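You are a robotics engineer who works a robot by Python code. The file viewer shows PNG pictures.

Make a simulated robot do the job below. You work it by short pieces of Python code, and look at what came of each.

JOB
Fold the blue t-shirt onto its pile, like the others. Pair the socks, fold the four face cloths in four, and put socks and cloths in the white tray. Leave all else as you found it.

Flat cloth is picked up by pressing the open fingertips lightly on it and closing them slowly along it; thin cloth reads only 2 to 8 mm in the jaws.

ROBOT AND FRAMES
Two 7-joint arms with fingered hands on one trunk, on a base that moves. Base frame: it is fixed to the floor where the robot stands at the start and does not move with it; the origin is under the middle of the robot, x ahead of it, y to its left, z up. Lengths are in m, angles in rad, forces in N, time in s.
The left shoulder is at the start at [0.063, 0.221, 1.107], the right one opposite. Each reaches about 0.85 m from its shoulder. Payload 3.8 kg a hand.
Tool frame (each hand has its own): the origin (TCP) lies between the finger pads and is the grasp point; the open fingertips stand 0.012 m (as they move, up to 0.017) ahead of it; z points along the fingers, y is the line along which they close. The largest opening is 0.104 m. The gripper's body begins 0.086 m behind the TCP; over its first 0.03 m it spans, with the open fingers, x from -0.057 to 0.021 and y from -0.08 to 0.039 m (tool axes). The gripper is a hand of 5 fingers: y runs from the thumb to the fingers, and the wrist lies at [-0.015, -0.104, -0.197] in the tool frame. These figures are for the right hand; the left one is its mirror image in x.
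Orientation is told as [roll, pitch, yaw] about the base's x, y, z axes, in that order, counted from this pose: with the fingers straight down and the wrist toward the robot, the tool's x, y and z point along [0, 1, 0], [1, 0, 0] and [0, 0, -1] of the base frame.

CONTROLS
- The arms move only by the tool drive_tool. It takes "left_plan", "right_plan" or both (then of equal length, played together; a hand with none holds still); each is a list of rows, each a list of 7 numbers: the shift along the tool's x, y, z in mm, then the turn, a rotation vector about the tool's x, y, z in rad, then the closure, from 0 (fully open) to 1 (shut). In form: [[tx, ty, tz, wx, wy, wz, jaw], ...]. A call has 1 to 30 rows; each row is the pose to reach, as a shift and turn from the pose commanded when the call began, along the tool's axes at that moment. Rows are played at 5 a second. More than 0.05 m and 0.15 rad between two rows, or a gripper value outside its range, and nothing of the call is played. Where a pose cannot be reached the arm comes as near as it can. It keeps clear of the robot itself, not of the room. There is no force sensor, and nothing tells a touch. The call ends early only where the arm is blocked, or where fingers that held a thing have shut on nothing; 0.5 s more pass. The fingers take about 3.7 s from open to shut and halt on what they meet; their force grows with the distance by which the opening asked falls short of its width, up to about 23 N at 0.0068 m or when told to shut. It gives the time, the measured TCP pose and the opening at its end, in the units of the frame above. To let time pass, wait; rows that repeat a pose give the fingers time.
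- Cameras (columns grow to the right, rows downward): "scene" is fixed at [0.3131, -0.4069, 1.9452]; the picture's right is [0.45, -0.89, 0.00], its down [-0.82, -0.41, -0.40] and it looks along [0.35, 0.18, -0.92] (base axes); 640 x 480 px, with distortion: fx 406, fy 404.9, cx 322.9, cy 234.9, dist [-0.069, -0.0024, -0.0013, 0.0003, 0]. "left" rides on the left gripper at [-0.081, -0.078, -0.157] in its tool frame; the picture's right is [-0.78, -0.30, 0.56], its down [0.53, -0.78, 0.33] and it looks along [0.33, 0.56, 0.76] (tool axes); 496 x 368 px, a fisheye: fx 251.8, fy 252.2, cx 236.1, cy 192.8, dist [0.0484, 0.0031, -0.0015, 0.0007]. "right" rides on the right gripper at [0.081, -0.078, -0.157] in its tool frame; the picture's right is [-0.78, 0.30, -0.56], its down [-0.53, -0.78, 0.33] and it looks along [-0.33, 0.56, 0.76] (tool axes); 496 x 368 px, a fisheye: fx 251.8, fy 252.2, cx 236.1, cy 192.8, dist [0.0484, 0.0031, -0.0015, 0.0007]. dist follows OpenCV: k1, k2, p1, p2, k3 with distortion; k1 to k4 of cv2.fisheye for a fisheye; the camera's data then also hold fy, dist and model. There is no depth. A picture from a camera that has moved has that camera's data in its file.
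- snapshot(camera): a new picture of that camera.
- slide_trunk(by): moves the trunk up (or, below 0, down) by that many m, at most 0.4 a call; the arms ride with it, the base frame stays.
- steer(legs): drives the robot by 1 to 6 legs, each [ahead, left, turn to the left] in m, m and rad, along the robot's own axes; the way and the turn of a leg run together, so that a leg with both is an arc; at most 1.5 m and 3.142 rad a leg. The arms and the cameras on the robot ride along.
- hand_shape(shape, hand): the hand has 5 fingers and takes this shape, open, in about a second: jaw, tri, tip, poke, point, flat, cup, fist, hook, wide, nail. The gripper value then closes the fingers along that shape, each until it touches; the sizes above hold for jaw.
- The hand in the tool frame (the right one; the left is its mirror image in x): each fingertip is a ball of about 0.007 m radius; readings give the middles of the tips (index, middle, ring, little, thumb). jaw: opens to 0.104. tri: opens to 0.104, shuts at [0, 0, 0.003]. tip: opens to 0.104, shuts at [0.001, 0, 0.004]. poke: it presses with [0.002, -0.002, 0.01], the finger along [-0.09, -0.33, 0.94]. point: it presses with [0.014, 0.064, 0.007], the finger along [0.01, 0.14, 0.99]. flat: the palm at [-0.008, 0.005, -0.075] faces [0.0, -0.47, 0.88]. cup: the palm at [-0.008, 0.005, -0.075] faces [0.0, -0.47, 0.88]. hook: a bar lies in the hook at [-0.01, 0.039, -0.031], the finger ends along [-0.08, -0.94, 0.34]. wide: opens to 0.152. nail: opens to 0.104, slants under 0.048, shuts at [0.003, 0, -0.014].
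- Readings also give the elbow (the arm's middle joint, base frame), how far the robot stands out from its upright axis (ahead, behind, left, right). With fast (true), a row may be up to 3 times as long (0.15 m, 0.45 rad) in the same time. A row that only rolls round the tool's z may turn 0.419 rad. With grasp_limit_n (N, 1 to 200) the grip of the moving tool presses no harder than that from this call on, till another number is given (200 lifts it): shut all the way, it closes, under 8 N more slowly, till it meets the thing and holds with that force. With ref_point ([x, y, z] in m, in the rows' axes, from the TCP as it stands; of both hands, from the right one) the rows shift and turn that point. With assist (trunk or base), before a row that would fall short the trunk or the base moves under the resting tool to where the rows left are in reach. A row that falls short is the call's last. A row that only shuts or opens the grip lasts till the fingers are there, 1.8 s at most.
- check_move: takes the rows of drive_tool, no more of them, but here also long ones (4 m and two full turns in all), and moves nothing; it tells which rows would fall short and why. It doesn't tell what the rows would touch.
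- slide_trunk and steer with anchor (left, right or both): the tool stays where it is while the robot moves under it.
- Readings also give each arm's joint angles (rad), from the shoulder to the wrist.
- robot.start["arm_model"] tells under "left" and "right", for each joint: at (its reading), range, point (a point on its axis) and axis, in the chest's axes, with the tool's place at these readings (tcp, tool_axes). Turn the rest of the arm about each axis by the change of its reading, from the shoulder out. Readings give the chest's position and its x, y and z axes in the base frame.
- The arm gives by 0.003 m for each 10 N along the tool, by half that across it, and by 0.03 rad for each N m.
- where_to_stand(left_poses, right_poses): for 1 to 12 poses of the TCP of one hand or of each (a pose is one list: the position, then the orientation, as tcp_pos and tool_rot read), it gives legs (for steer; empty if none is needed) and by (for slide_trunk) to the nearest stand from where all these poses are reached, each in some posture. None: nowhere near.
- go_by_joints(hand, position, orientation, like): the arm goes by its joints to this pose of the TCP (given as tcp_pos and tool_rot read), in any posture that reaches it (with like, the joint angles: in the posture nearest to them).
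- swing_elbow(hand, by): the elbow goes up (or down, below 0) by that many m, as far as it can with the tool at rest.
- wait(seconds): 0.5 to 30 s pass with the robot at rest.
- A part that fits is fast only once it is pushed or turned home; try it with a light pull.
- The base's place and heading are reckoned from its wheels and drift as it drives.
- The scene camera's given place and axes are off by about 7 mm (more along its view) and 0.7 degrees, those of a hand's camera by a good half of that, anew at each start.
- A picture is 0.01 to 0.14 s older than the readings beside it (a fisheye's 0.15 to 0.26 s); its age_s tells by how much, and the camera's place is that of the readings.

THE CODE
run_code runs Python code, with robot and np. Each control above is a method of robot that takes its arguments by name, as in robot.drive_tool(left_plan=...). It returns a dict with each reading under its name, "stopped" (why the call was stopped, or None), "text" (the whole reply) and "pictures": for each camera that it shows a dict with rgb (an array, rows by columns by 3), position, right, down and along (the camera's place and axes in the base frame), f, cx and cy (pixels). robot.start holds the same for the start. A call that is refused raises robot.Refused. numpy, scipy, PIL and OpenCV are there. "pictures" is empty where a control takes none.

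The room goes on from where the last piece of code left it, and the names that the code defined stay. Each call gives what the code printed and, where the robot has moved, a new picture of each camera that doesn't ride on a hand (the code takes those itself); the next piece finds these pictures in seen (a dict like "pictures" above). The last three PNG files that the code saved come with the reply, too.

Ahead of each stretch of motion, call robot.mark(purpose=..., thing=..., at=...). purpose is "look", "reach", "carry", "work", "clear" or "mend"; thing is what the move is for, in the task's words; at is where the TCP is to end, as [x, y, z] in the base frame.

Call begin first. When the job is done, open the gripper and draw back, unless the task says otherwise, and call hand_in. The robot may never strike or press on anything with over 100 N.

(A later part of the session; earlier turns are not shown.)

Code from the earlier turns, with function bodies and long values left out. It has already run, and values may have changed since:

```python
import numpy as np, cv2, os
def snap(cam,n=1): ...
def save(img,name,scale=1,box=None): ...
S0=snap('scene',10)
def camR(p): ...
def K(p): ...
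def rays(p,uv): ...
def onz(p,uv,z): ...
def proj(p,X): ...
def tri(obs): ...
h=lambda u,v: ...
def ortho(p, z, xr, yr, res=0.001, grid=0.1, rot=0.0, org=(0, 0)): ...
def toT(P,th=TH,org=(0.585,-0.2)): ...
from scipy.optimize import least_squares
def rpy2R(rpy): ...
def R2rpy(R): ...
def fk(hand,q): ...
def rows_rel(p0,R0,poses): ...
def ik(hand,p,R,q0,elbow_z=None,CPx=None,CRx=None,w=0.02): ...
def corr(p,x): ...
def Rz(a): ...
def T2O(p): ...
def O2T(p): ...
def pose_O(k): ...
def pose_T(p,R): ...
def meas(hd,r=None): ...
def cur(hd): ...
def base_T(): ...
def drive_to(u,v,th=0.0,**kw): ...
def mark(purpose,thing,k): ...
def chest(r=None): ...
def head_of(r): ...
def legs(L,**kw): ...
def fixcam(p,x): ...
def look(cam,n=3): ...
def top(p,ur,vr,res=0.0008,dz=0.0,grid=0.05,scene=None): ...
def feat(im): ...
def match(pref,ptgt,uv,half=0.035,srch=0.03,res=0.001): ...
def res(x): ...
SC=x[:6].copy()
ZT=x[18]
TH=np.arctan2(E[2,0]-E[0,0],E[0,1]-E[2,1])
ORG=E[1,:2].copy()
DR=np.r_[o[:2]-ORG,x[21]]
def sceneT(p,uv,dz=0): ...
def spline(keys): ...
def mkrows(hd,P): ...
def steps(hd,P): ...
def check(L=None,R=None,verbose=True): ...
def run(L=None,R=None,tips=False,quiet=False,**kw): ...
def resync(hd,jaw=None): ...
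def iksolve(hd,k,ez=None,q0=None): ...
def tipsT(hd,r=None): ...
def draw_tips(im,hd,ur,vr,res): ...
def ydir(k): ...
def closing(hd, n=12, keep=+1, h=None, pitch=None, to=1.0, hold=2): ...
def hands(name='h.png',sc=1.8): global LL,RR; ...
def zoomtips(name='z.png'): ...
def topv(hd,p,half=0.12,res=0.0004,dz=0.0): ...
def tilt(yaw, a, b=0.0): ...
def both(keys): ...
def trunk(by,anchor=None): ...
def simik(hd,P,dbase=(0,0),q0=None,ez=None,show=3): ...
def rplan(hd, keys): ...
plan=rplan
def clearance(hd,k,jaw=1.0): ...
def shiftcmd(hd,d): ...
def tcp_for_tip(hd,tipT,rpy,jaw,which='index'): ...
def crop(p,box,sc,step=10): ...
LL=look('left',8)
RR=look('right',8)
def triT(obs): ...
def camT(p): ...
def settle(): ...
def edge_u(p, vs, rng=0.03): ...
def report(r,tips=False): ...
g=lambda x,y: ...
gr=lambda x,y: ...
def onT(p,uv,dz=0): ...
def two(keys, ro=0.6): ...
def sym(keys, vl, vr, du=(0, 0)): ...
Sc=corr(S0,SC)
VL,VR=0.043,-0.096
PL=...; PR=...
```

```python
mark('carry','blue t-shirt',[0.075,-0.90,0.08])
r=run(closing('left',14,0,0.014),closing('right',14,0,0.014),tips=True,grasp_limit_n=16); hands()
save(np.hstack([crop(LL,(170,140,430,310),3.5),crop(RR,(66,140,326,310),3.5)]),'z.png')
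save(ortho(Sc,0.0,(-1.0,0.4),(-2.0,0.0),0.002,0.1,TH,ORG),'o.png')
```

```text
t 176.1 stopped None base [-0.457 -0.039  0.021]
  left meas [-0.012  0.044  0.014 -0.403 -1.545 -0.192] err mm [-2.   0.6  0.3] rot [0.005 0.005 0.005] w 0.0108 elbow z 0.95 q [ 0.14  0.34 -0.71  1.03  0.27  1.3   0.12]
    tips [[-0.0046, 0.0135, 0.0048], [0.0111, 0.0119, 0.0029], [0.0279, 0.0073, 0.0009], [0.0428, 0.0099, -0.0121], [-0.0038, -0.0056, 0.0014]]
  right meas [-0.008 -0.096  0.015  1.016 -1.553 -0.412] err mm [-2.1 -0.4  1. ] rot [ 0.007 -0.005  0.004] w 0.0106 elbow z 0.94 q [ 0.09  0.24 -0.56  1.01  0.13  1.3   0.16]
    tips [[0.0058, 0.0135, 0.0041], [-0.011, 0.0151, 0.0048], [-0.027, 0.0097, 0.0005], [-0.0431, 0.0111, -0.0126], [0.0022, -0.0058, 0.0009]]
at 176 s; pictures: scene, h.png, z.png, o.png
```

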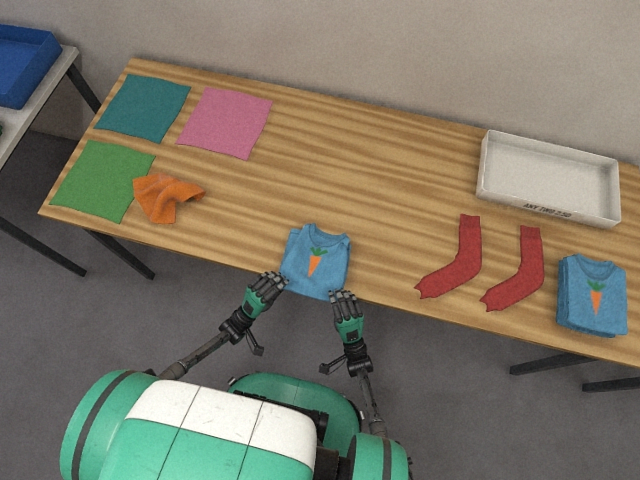

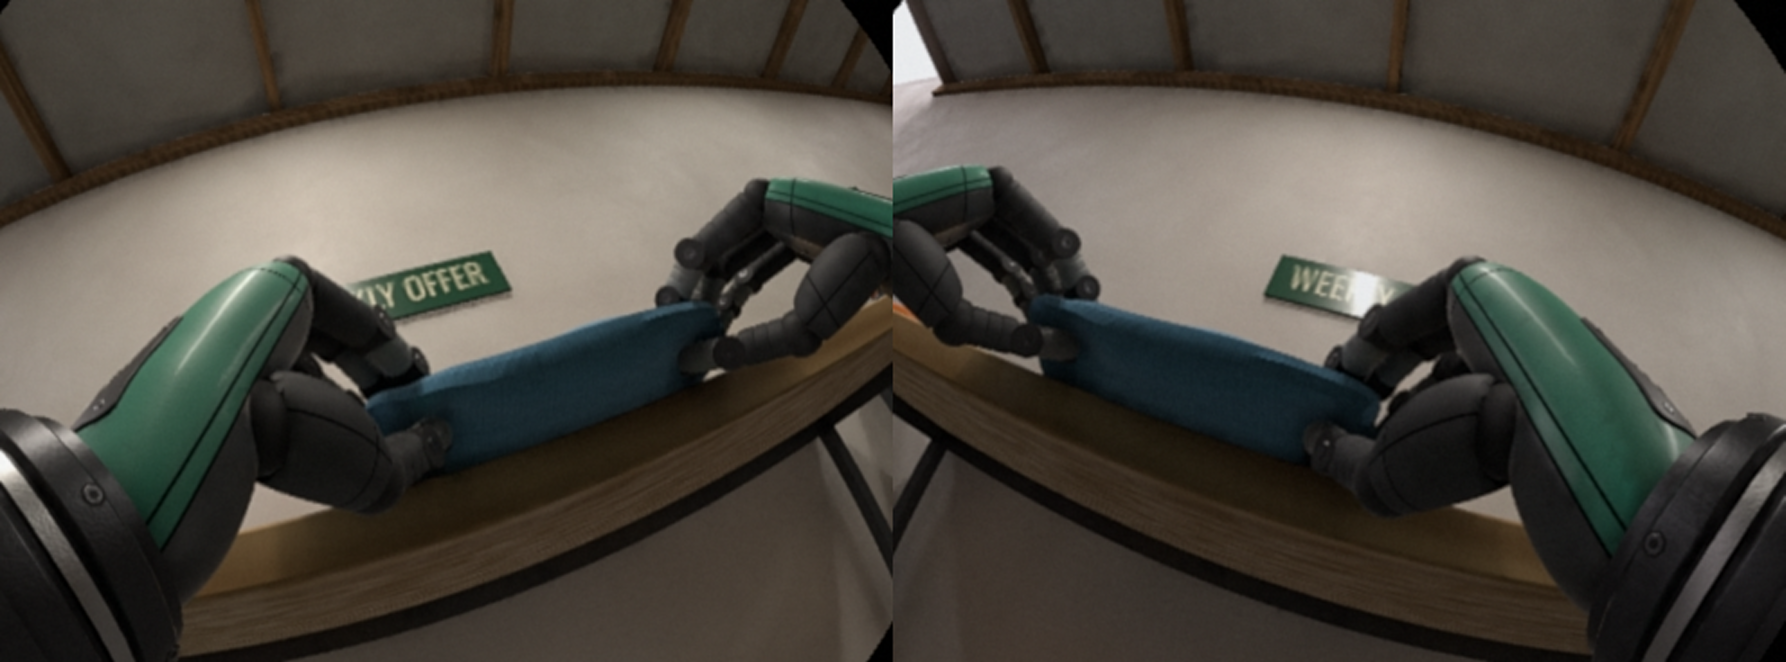

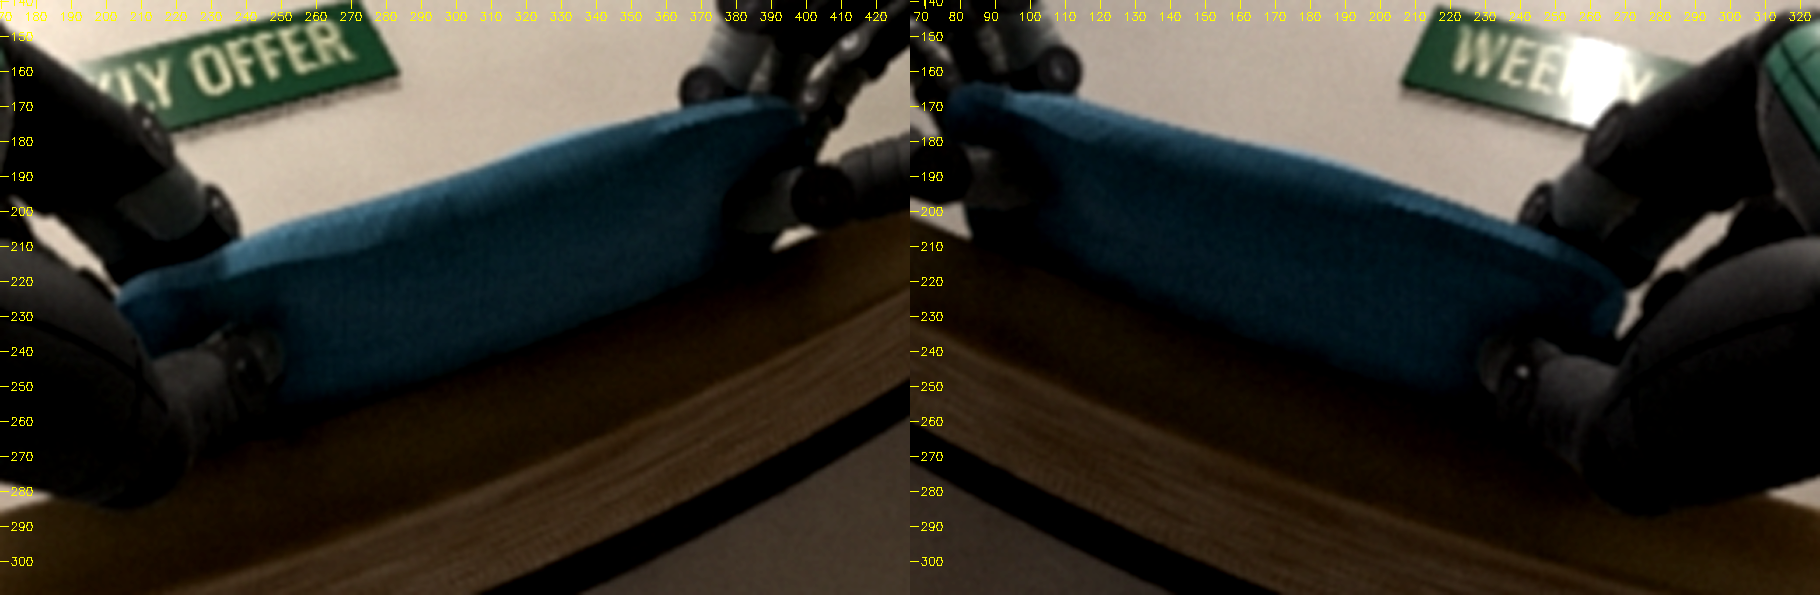

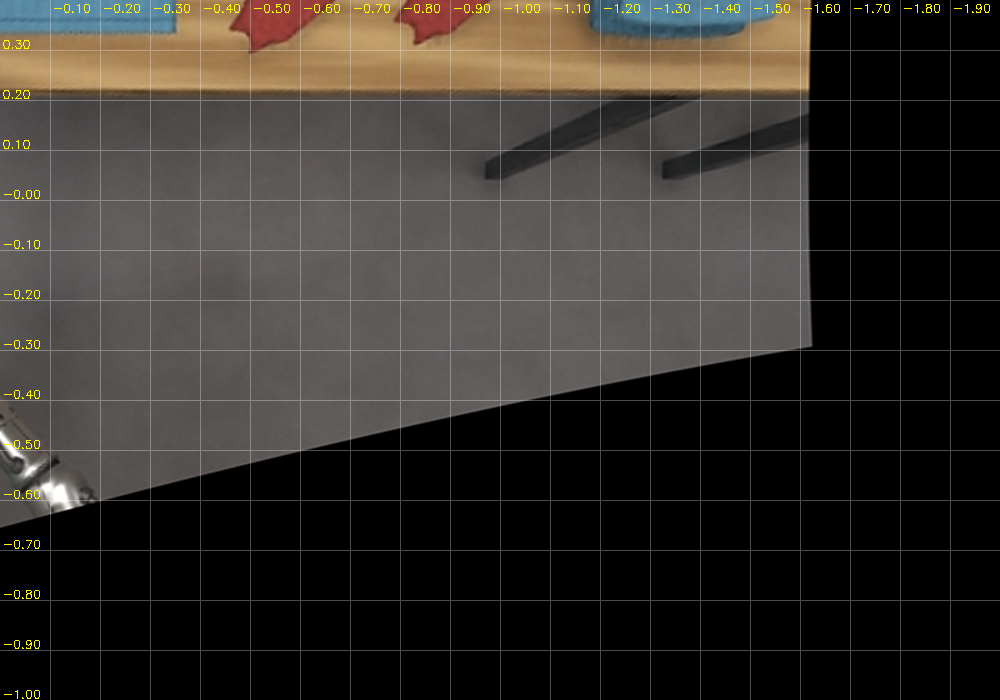

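```python
PL,PR=sym([(6,0.01,0,0.095,0.6,-1.25,1),(13,0.085,0,0.19,0.6,-0.9,1),(22,0.17,0,0.31,0.6,-0.7,1)],VL,VR,(-0.002,0.002))
if check(PL,PR):
    r=run(PL,PR); hands()
    SS=look('scene',4); save(crop(SS,(230,100,400,270),5),'z.png')
```

```text
every row is in reach [(np.float64(0.022), 0.065), (np.float64(0.022), 0.065)]
t 180.9 stopped None base [-0.457 -0.039  0.021]
  left meas [ 0.169  0.043  0.309 -0.595 -0.698 -0.003] err mm [ 0.7  0.  -1.2] rot [0.004 0.002 0.   ] w 0.0018 elbow z 0.98 q [ 0.54  0.22 -0.22  1.84  0.59 -0.8   0.28]
  right meas [ 0.17  -0.097  0.311  0.611 -0.705 -0.007] err mm [-2.1 -0.8  0.8] rot [ 0.008 -0.005 -0.   ] w 0.0085 elbow z 0.99 q [ 0.54  0.26 -0.26  1.87  0.5  -0.77  0.41]
at 182 s; pictures: scene, h.png, z.png
```

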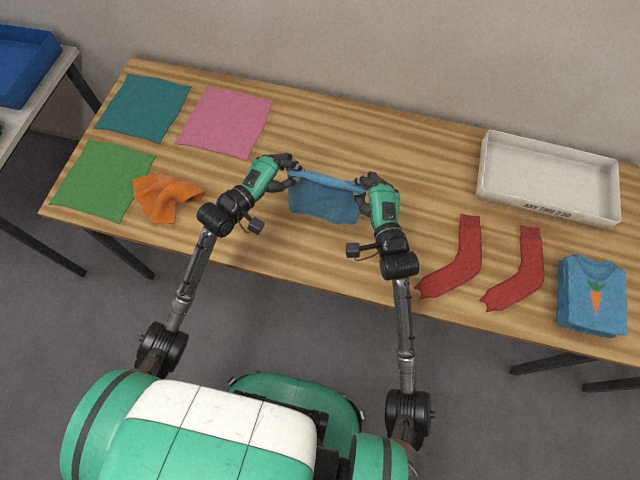

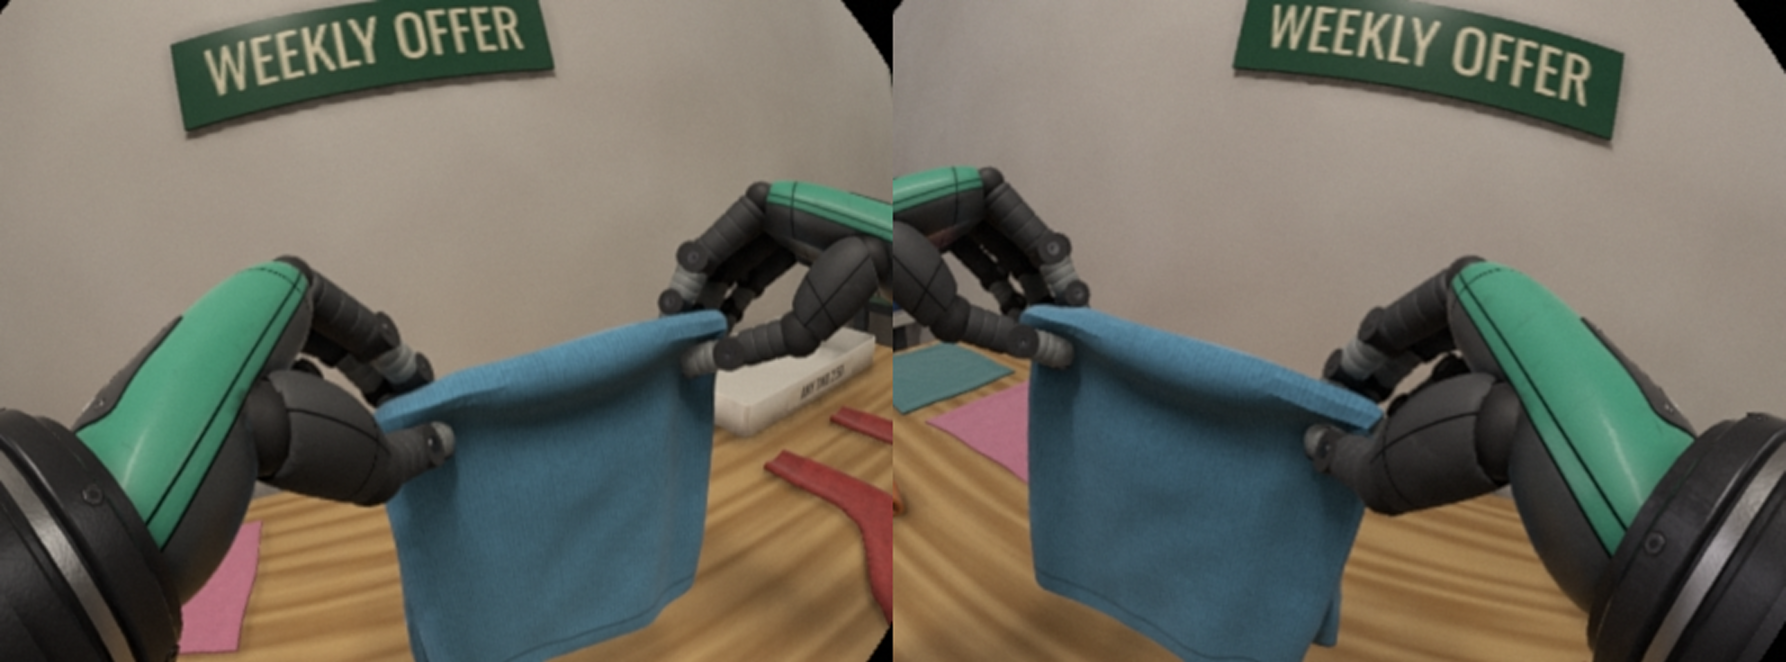

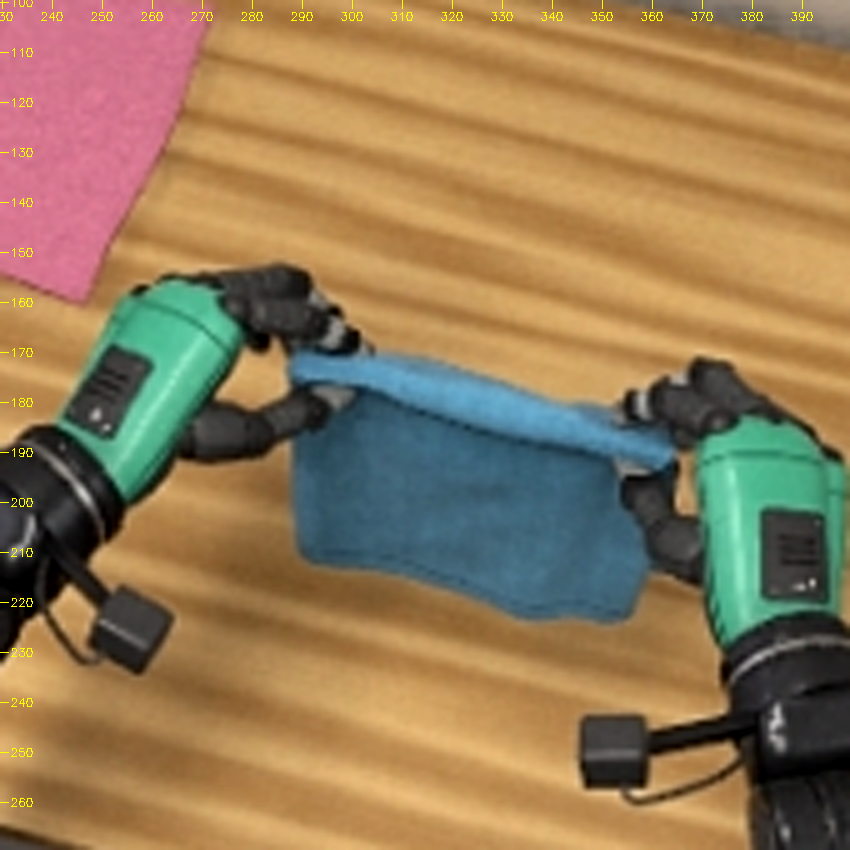

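```python
mark('carry','blue t-shirt',[0.075,-0.90,0.08])
r=drive_to(-0.44,-0.838,0.0)
hands(); SS=look('scene',6); save(crop(SS,(500,150,640,370),4.5),'z.png')
```

```text
t 186.7 stopped None base [-0.432 -0.867  0.028]
  left meas [ 0.191 -0.78   0.309 -0.599 -0.691  0.009] err mm [ 0.2  0.1 -1.3] rot [0.001 0.009 0.001] w 0.0018 elbow z 0.98 q [ 0.54  0.22 -0.22  1.84  0.59 -0.81  0.29]
  right meas [ 0.193 -0.92   0.311  0.609 -0.707  0.004] err mm [-2.3 -0.9  0.7] rot [ 0.007 -0.007  0.001] w 0.0085 elbow z 0.98 q [ 0.53  0.26 -0.26  1.87  0.5  -0.76  0.41]
at 188 s; pictures: scene, h.png, z.png
```

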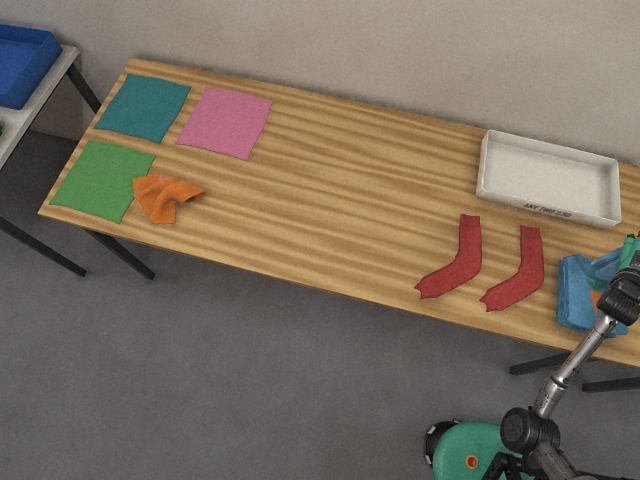

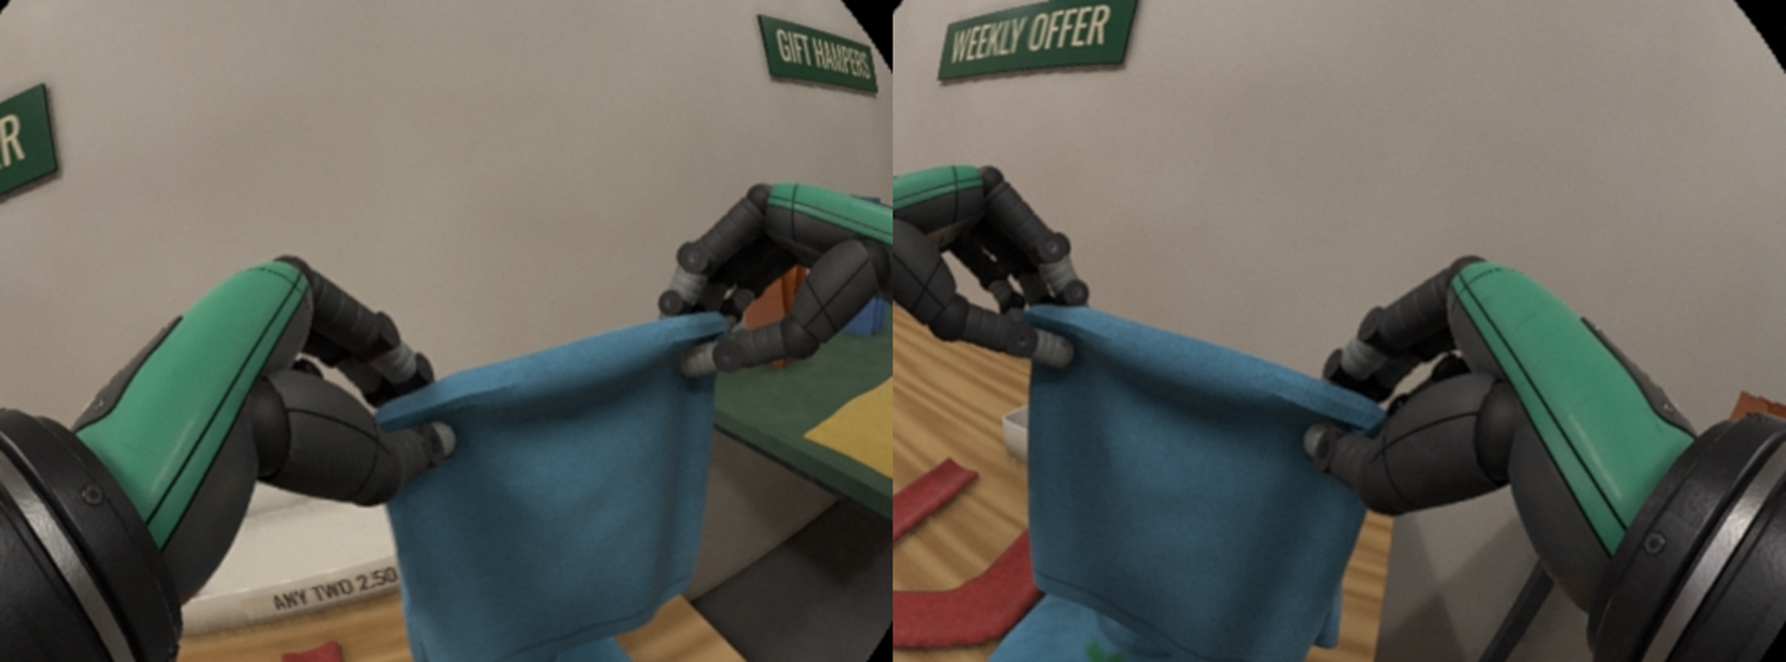

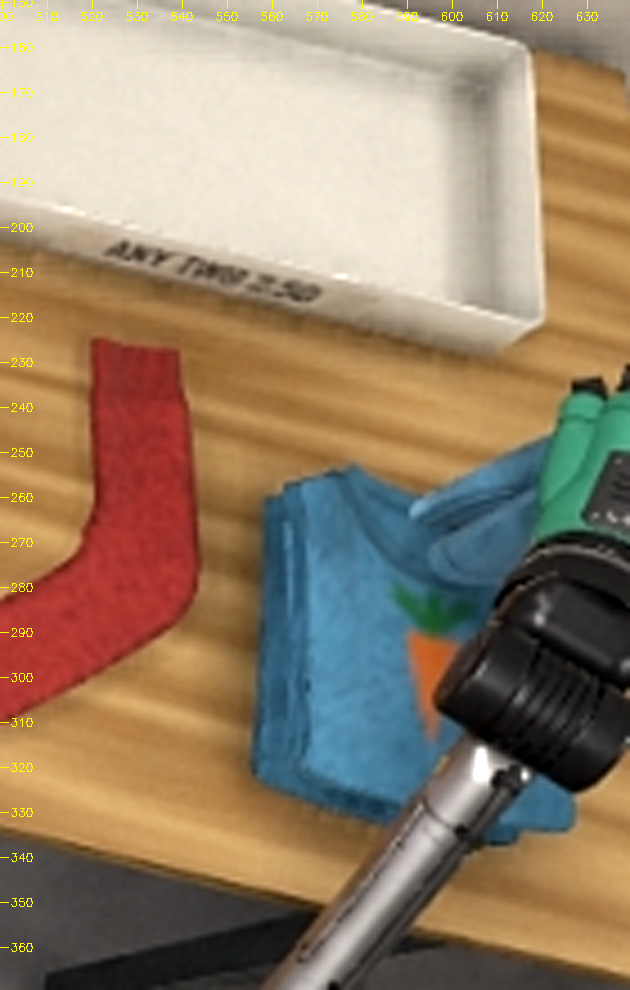

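```python
print('scene cuff1',sceneT(SS,[(460,214),(480,216)]),'cuff2',sceneT(SS,[(520,225),(539.5,227)]))
print('R cuff1',onT(RR,[gr(948,458),gr(978,477)]))
print('L cuff2',onT(LL,[g(283,655),g(338,643)]))
for f in [(0.35,-0.465),(0.19,-0.46),(0.35,-0.66)]:
    print(f,match(SS,RR,f,0.04,0.04),match(SS,LL,f,0.04,0.04))
save(np.hstack([top(SS,(0.05,0.55),(-1.05,-0.35),0.0012),top(LL,(0.05,0.55),(-1.05,-0.35),0.0012),top(RR,(0.05,0.55),(-1.05,-0.35),0.0012)]),'o.png')
print('hem R',triT([(LL,g(655,625)),(RR,gr(1290,668))]),'hem L',triT([(LL,g(428,668)),(RR,gr(1042,592))]))
for hh in (0.10,0.12,0.14): print(hh,sceneT(SS,[(591,263),(594,272)],hh))
```

```text
scene cuff1 [[ 0.343 -0.427]
 [ 0.353 -0.49 ]] cuff2 [[ 0.355 -0.619]
 [ 0.365 -0.681]]
R cuff1 [[ 0.354 -0.387 -0.   ]
 [ 0.355 -0.459 -0.   ]]
L cuff2 [[ 0.357 -0.592 -0.   ]
 [ 0.358 -0.655 -0.   ]]
(0.35, -0.465) (array([ 0.358, -0.435], dtype=float32), 0.882337212562561) (None, 0)
(0.19, -0.46) (None, 0) (None, 0)
(0.35, -0.66) (None, 0) (array([ 0.384, -0.631], dtype=float32), 0.44404423236846924)
hem R (array([ 0.225, -0.931,  0.074]), [0.0187, 0.0187]) hem L (array([ 0.201, -0.748,  0.117]), [0.0109, 0.0109])
0.1 [[ 0.231 -0.786]
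 [ 0.205 -0.795]]
0.12 [[ 0.22  -0.774]
 [ 0.195 -0.782]]
0.14 [[ 0.21  -0.761]
 [ 0.185 -0.769]]
at 188 s; pictures: o.png
```

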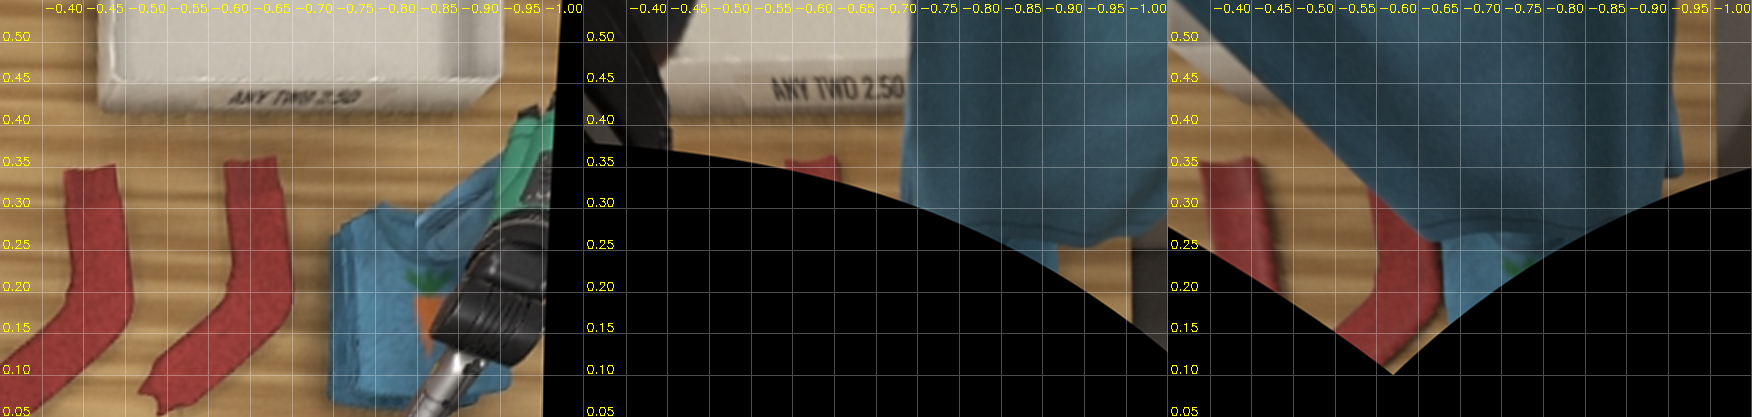

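```python
print('leaf',onT(RR,[gr(1090,643)],0.055),'pile right',onT(LL,[g(618,637),g(630,660)],0.055))
VL,VR=-0.805+0.0695,-0.805-0.0695
PL,PR=sym([(8,0.262,0,0.288,0.6,-0.42,1)],VL,VR,(-0.002,0.002))
if check(PL,PR):
    r=run(PL,PR); hands()
    save(np.hstack([top(LL,(0.0,0.4),(-1.0,-0.6),0.0006,0.055),top(RR,(0.0,0.4),(-1.0,-0.6),0.0006,0.055)]),'o.png')
```

```text
leaf [[ 0.206 -0.779  0.055]] pile right [[ 0.22  -0.899  0.055]
 [ 0.195 -0.896  0.055]]
every row is in reach [(np.float64(0.016), 0.051), (np.float64(0.015), 0.051)]
t 189.6 stopped None base [-0.432 -0.867  0.028]
  left meas [ 0.26  -0.736  0.286 -0.595 -0.41  -0.003] err mm [ 0.  -0.1 -2. ] rot [ 0.005  0.01  -0.001] w 0.0016 elbow z 1.04 q [ 0.85  0.24 -0.21  1.4   0.77 -0.98  0.23]
  right meas [ 0.262 -0.877  0.289  0.604 -0.428 -0.   ] err mm [-2.1 -2.   1.2] rot [ 0.004 -0.008  0.001] w 0.0084 elbow z 1.05 q [ 0.9   0.22 -0.47  1.44  0.56 -0.87  0.6 ]
at 190 s; pictures: scene, h.png, o.png
```

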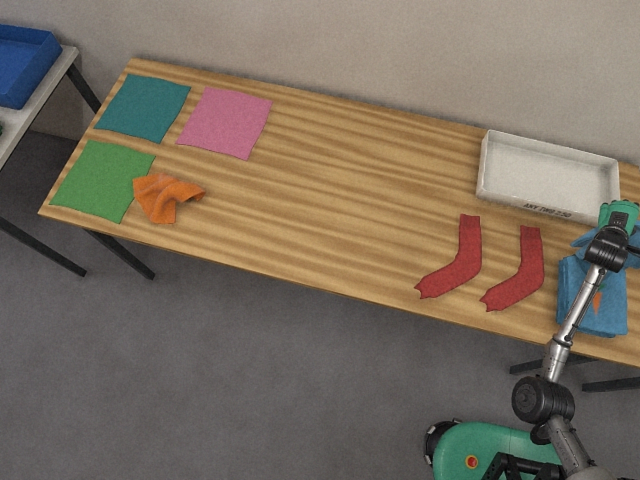

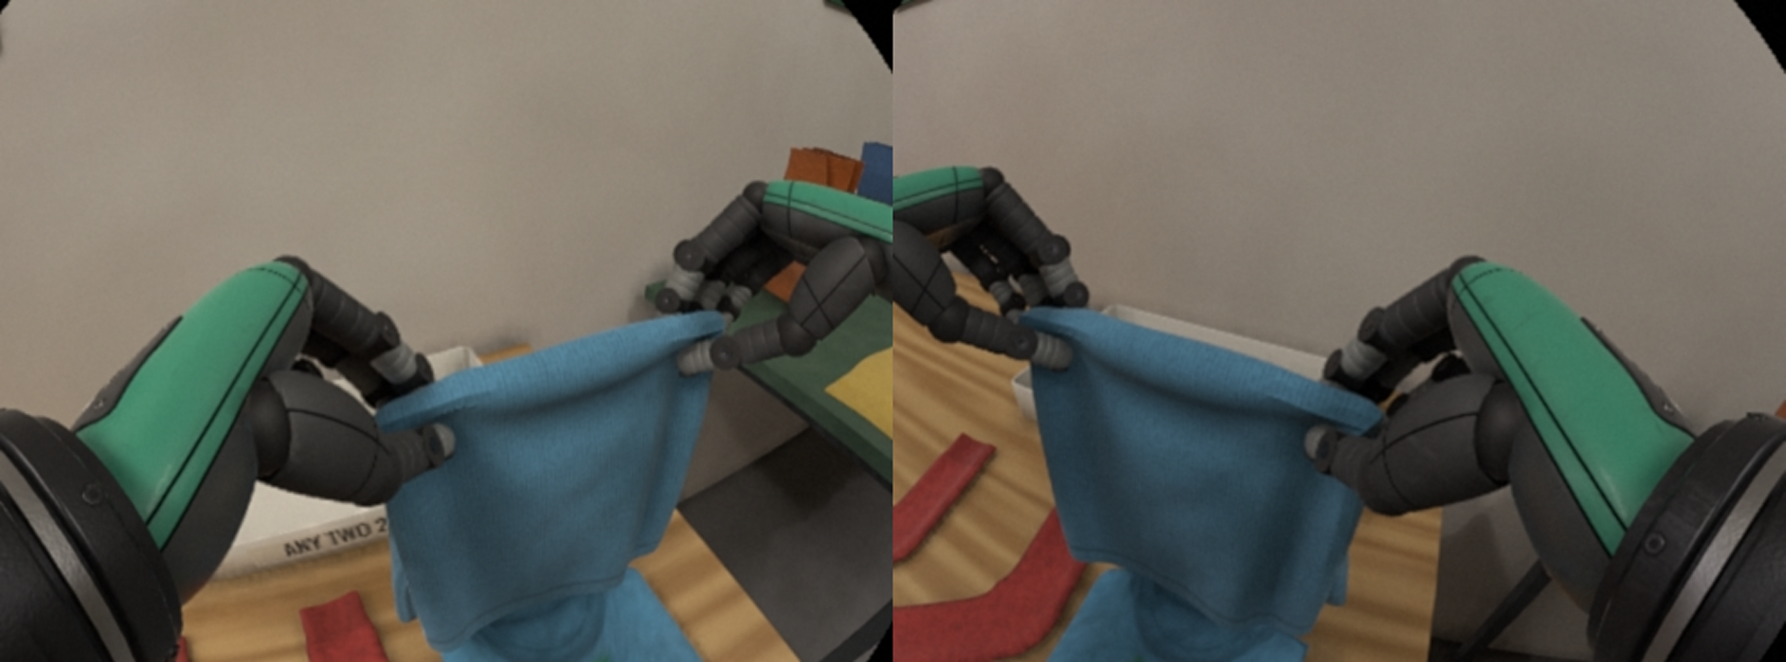

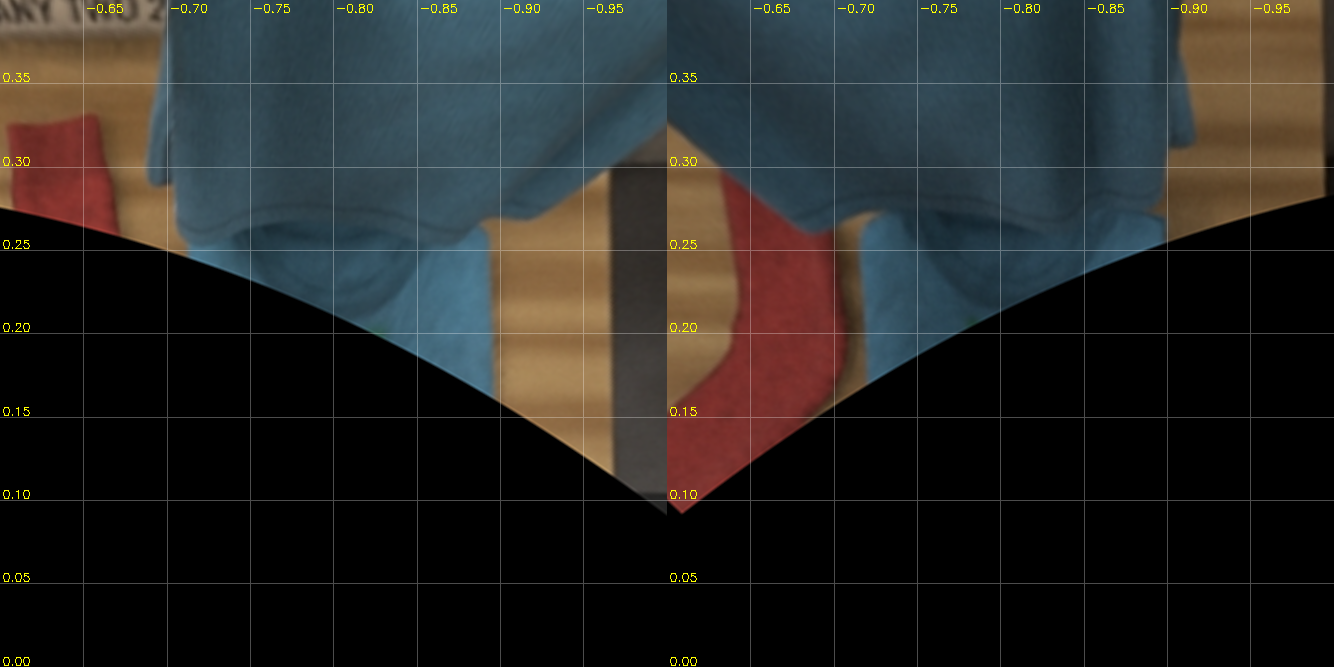

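```python
PL,PR=sym([(5,0.265,0,0.268,0.6,-0.72,1),(9,0.243,0,0.232,0.6,-0.78,1),(17,0.155,0,0.160,0.6,-0.92,1),(26,0.086,0,0.082,0.6,-1.17,1)],VL,VR,(-0.002,0.002))
print(clearance('left',PL[-1]))
if check(PL,PR):
    r=run(PL,PR); hands()
    SS=look('scene',6); save(top(SS,(-0.05,0.4),(-1.0,-0.6),0.0005,0.07),'o.png')
```

```text
[0.081 0.066 0.076 0.103 0.119 0.107 0.059 0.036 0.1   0.092 0.108 0.054 0.035]
every row is in reach [(np.float64(0.015), 0.083), (np.float64(0.015), 0.083)]
t 195.6 stopped None base [-0.432 -0.867  0.028]
  left meas [ 0.082 -0.736  0.082 -0.6   -1.157 -0.001] err mm [-1.9 -0.3  0.3] rot [ 0.     0.013 -0.001] w 0.0012 elbow z 0.93 q [-0.07  0.01  0.06  1.56  2.24 -0.73 -1.94]
  right meas [ 0.087 -0.874  0.082  0.612 -1.176 -0.009] err mm [-0.7  0.1  0.4] rot [ 0.005 -0.006  0.002] w 0.0086 elbow z 0.94 q [ 0.01  0.2  -0.44  1.53  0.09  0.48  0.3 ]
at 196 s; pictures: scene, h.png, o.png
```

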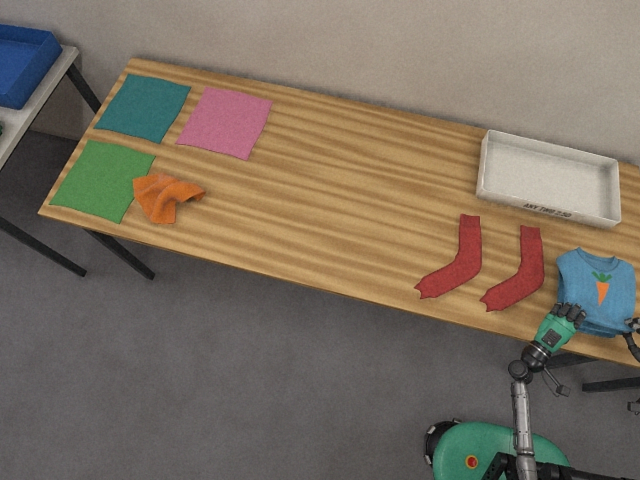

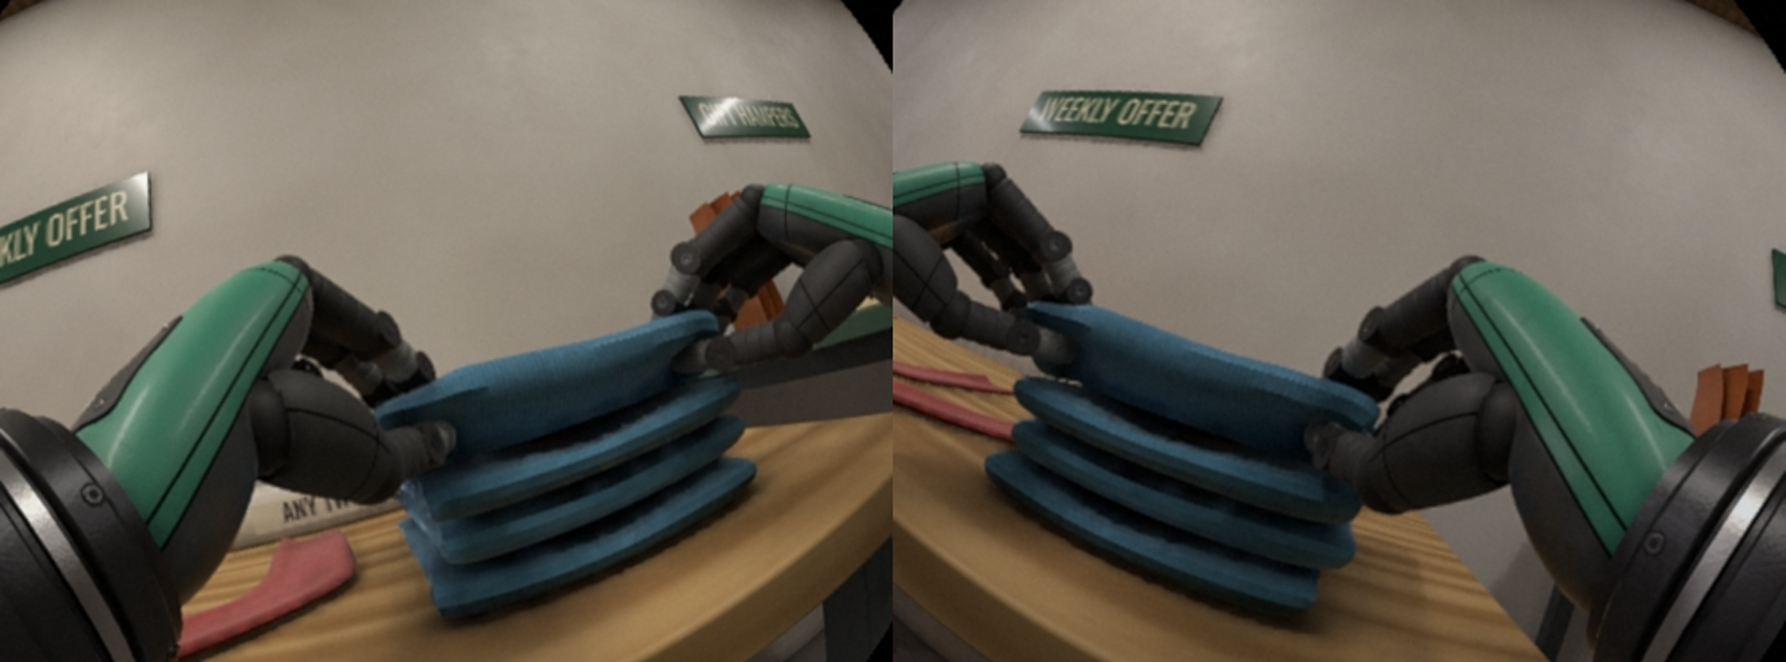

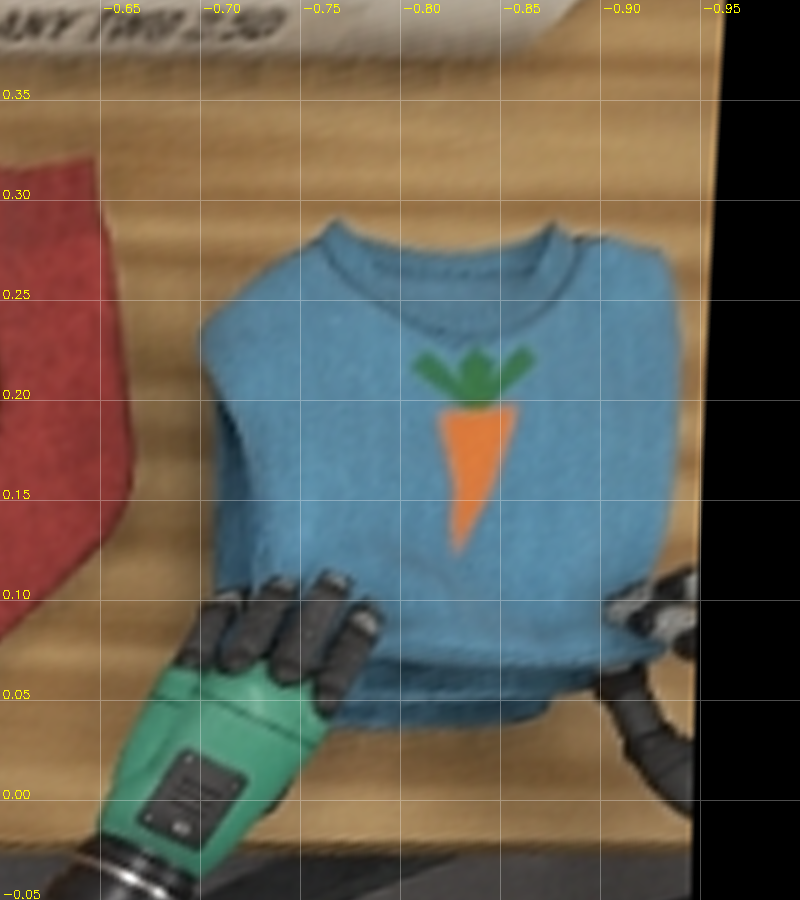

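```python
PL,PR=sym([(2,0.080,0,0.080,0.6,-1.17,1),(9,0.078,0.002,0.086,0.6,-1.17,0.68),(15,0.025,0.022,0.092,0.6,-1.1,0.6),(28,0.06,0.09,0.20,0.35,-0.25,0.6)],VL,VR,(-0.002,0.002))
mark('clear','blue t-shirt',PR[-1])
print(min(clearance('left',k,k[6]).min() for k in PL))
if check(PL,PR):
    r=run(PL,PR); hands()
    SS=look('scene',6); save(top(SS,(-0.05,0.4),(-1.0,-0.6),0.0005,0.075),'o.png')
```

```text
0.0340356121497767
every row is in reach [(np.float64(0.014), 0.097), (np.float64(0.014), 0.097)]
t 202.6 stopped None base [-0.432 -0.867  0.028]
  left meas [ 0.057 -0.645  0.2   -0.347 -0.237 -0.003] err mm [-1.3  0.3  0. ] rot [ 0.003  0.013 -0.002] w 0.0414 elbow z 0.96 q [ 0.18  0.42  0.08  2.19  0.66 -1.33  0.3 ]
  right meas [ 0.061 -0.965  0.199  0.359 -0.258 -0.005] err mm [-1.2 -0.3 -0.6] rot [ 0.009 -0.008 -0.003] w 0.0408 elbow z 0.95 q [ 0.21  0.25 -0.2   2.26  0.28 -1.36  0.52]
at 203 s; pictures: scene, h.png, o.png
```

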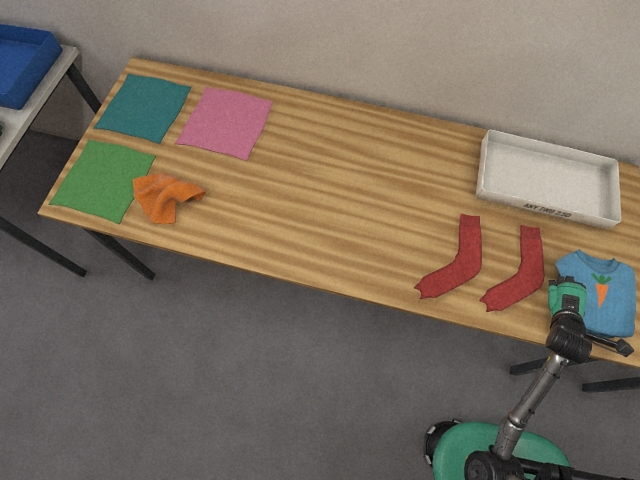

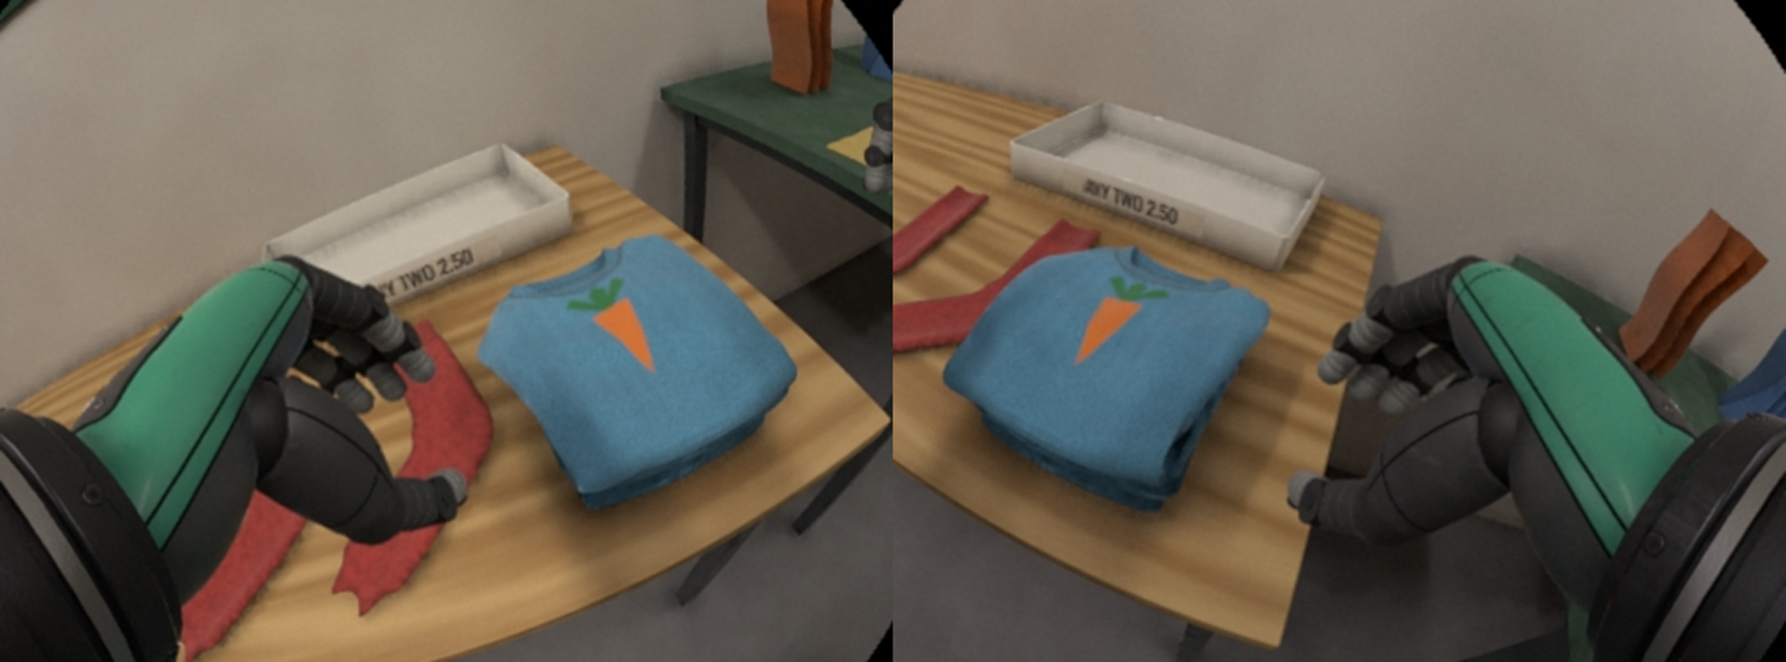

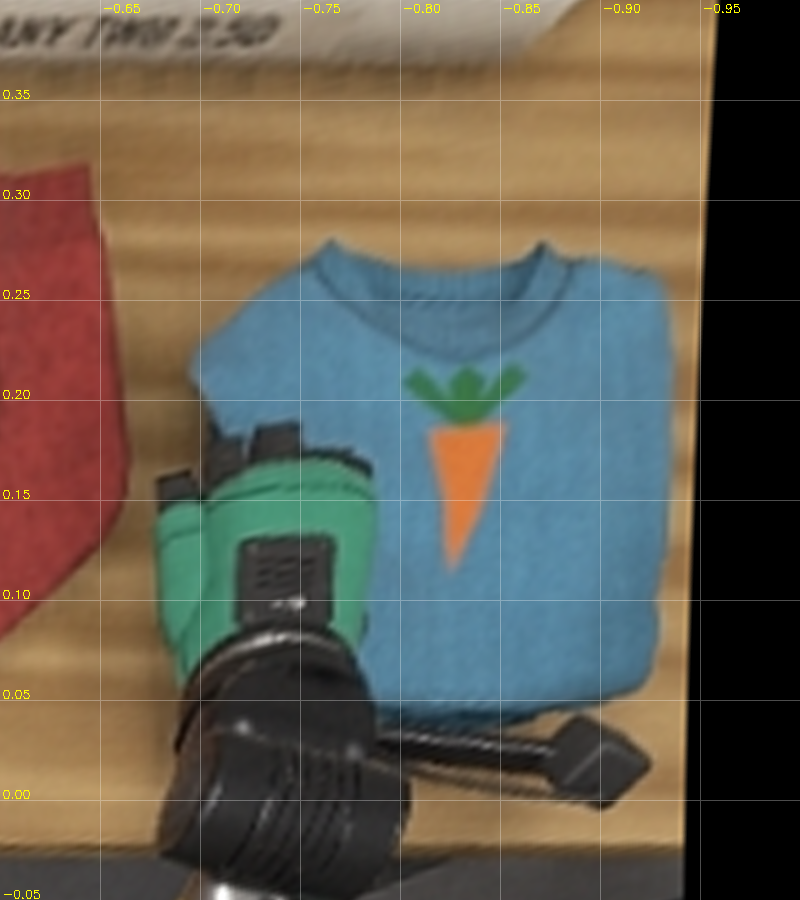

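```python
def refit(feats,cams,ref,srch=0.04,half=0.04,apply=True,minsc=0.85):
    global DR
    A=[];B=[]
    for p in cams:
        for f in feats:
            px=proj(p,T2O([f[0],f[1],ZT]))[0]
            if not(10<px[0]<486 and 10<px[1]<358): continue
            m,sc=match(ref,p,f,half,srch)
            if m is not None and sc>minsc: A.append(f);B.append(m); print(f,((m-f)*1000).round(1),round(sc,2))
    A=np.array(A,float);B=np.array(B,float); c=A.mean(0)
    def rs(x): return np.r_[(((A-c)@Rz(x[2])[:2,:2].T+c+x[:2]-B)/0.003).ravel(),x[2]/0.015]
    x=least_squares(rs,np.zeros(3),loss='soft_l1').x; print('fit',x.round(4))
    if apply:
        o=T2O(np.r_[Rz(x[2])[:2,:2]@(-c)+c+x[:2],0]); DR=np.r_[o[:2]-ORG,DR[2]+x[2]]; print('DR',DR,'base',base_T())
LL=look('left',6);RR=look('right',6)
save(np.hstack([top(LL,(-0.05,0.55),(-1.05,-0.35),0.001),top(RR,(-0.05,0.55),(-1.05,-0.35),0.001)]),'o.png')
save(top(Sc,(-0.05,0.55),(-1.05,-0.35),0.001),'o2.png')
refit([(0.065,-0.535),(0.17,-0.685),(0.35,-0.66),(0.35,-0.465),(0.34,-0.68),(0.065,-0.345)],[LL,RR],Sc,apply=False)
```

```text
(0.065, -0.535) [ 1.3 21.7] 0.99
(0.17, -0.685) [ 9.3 17. ] 0.86
(0.35, -0.465) [ 6.6 25.8] 0.85
fit [0.006 0.022 0.01 ]
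at 203 s; pictures: o.png, o2.png
```

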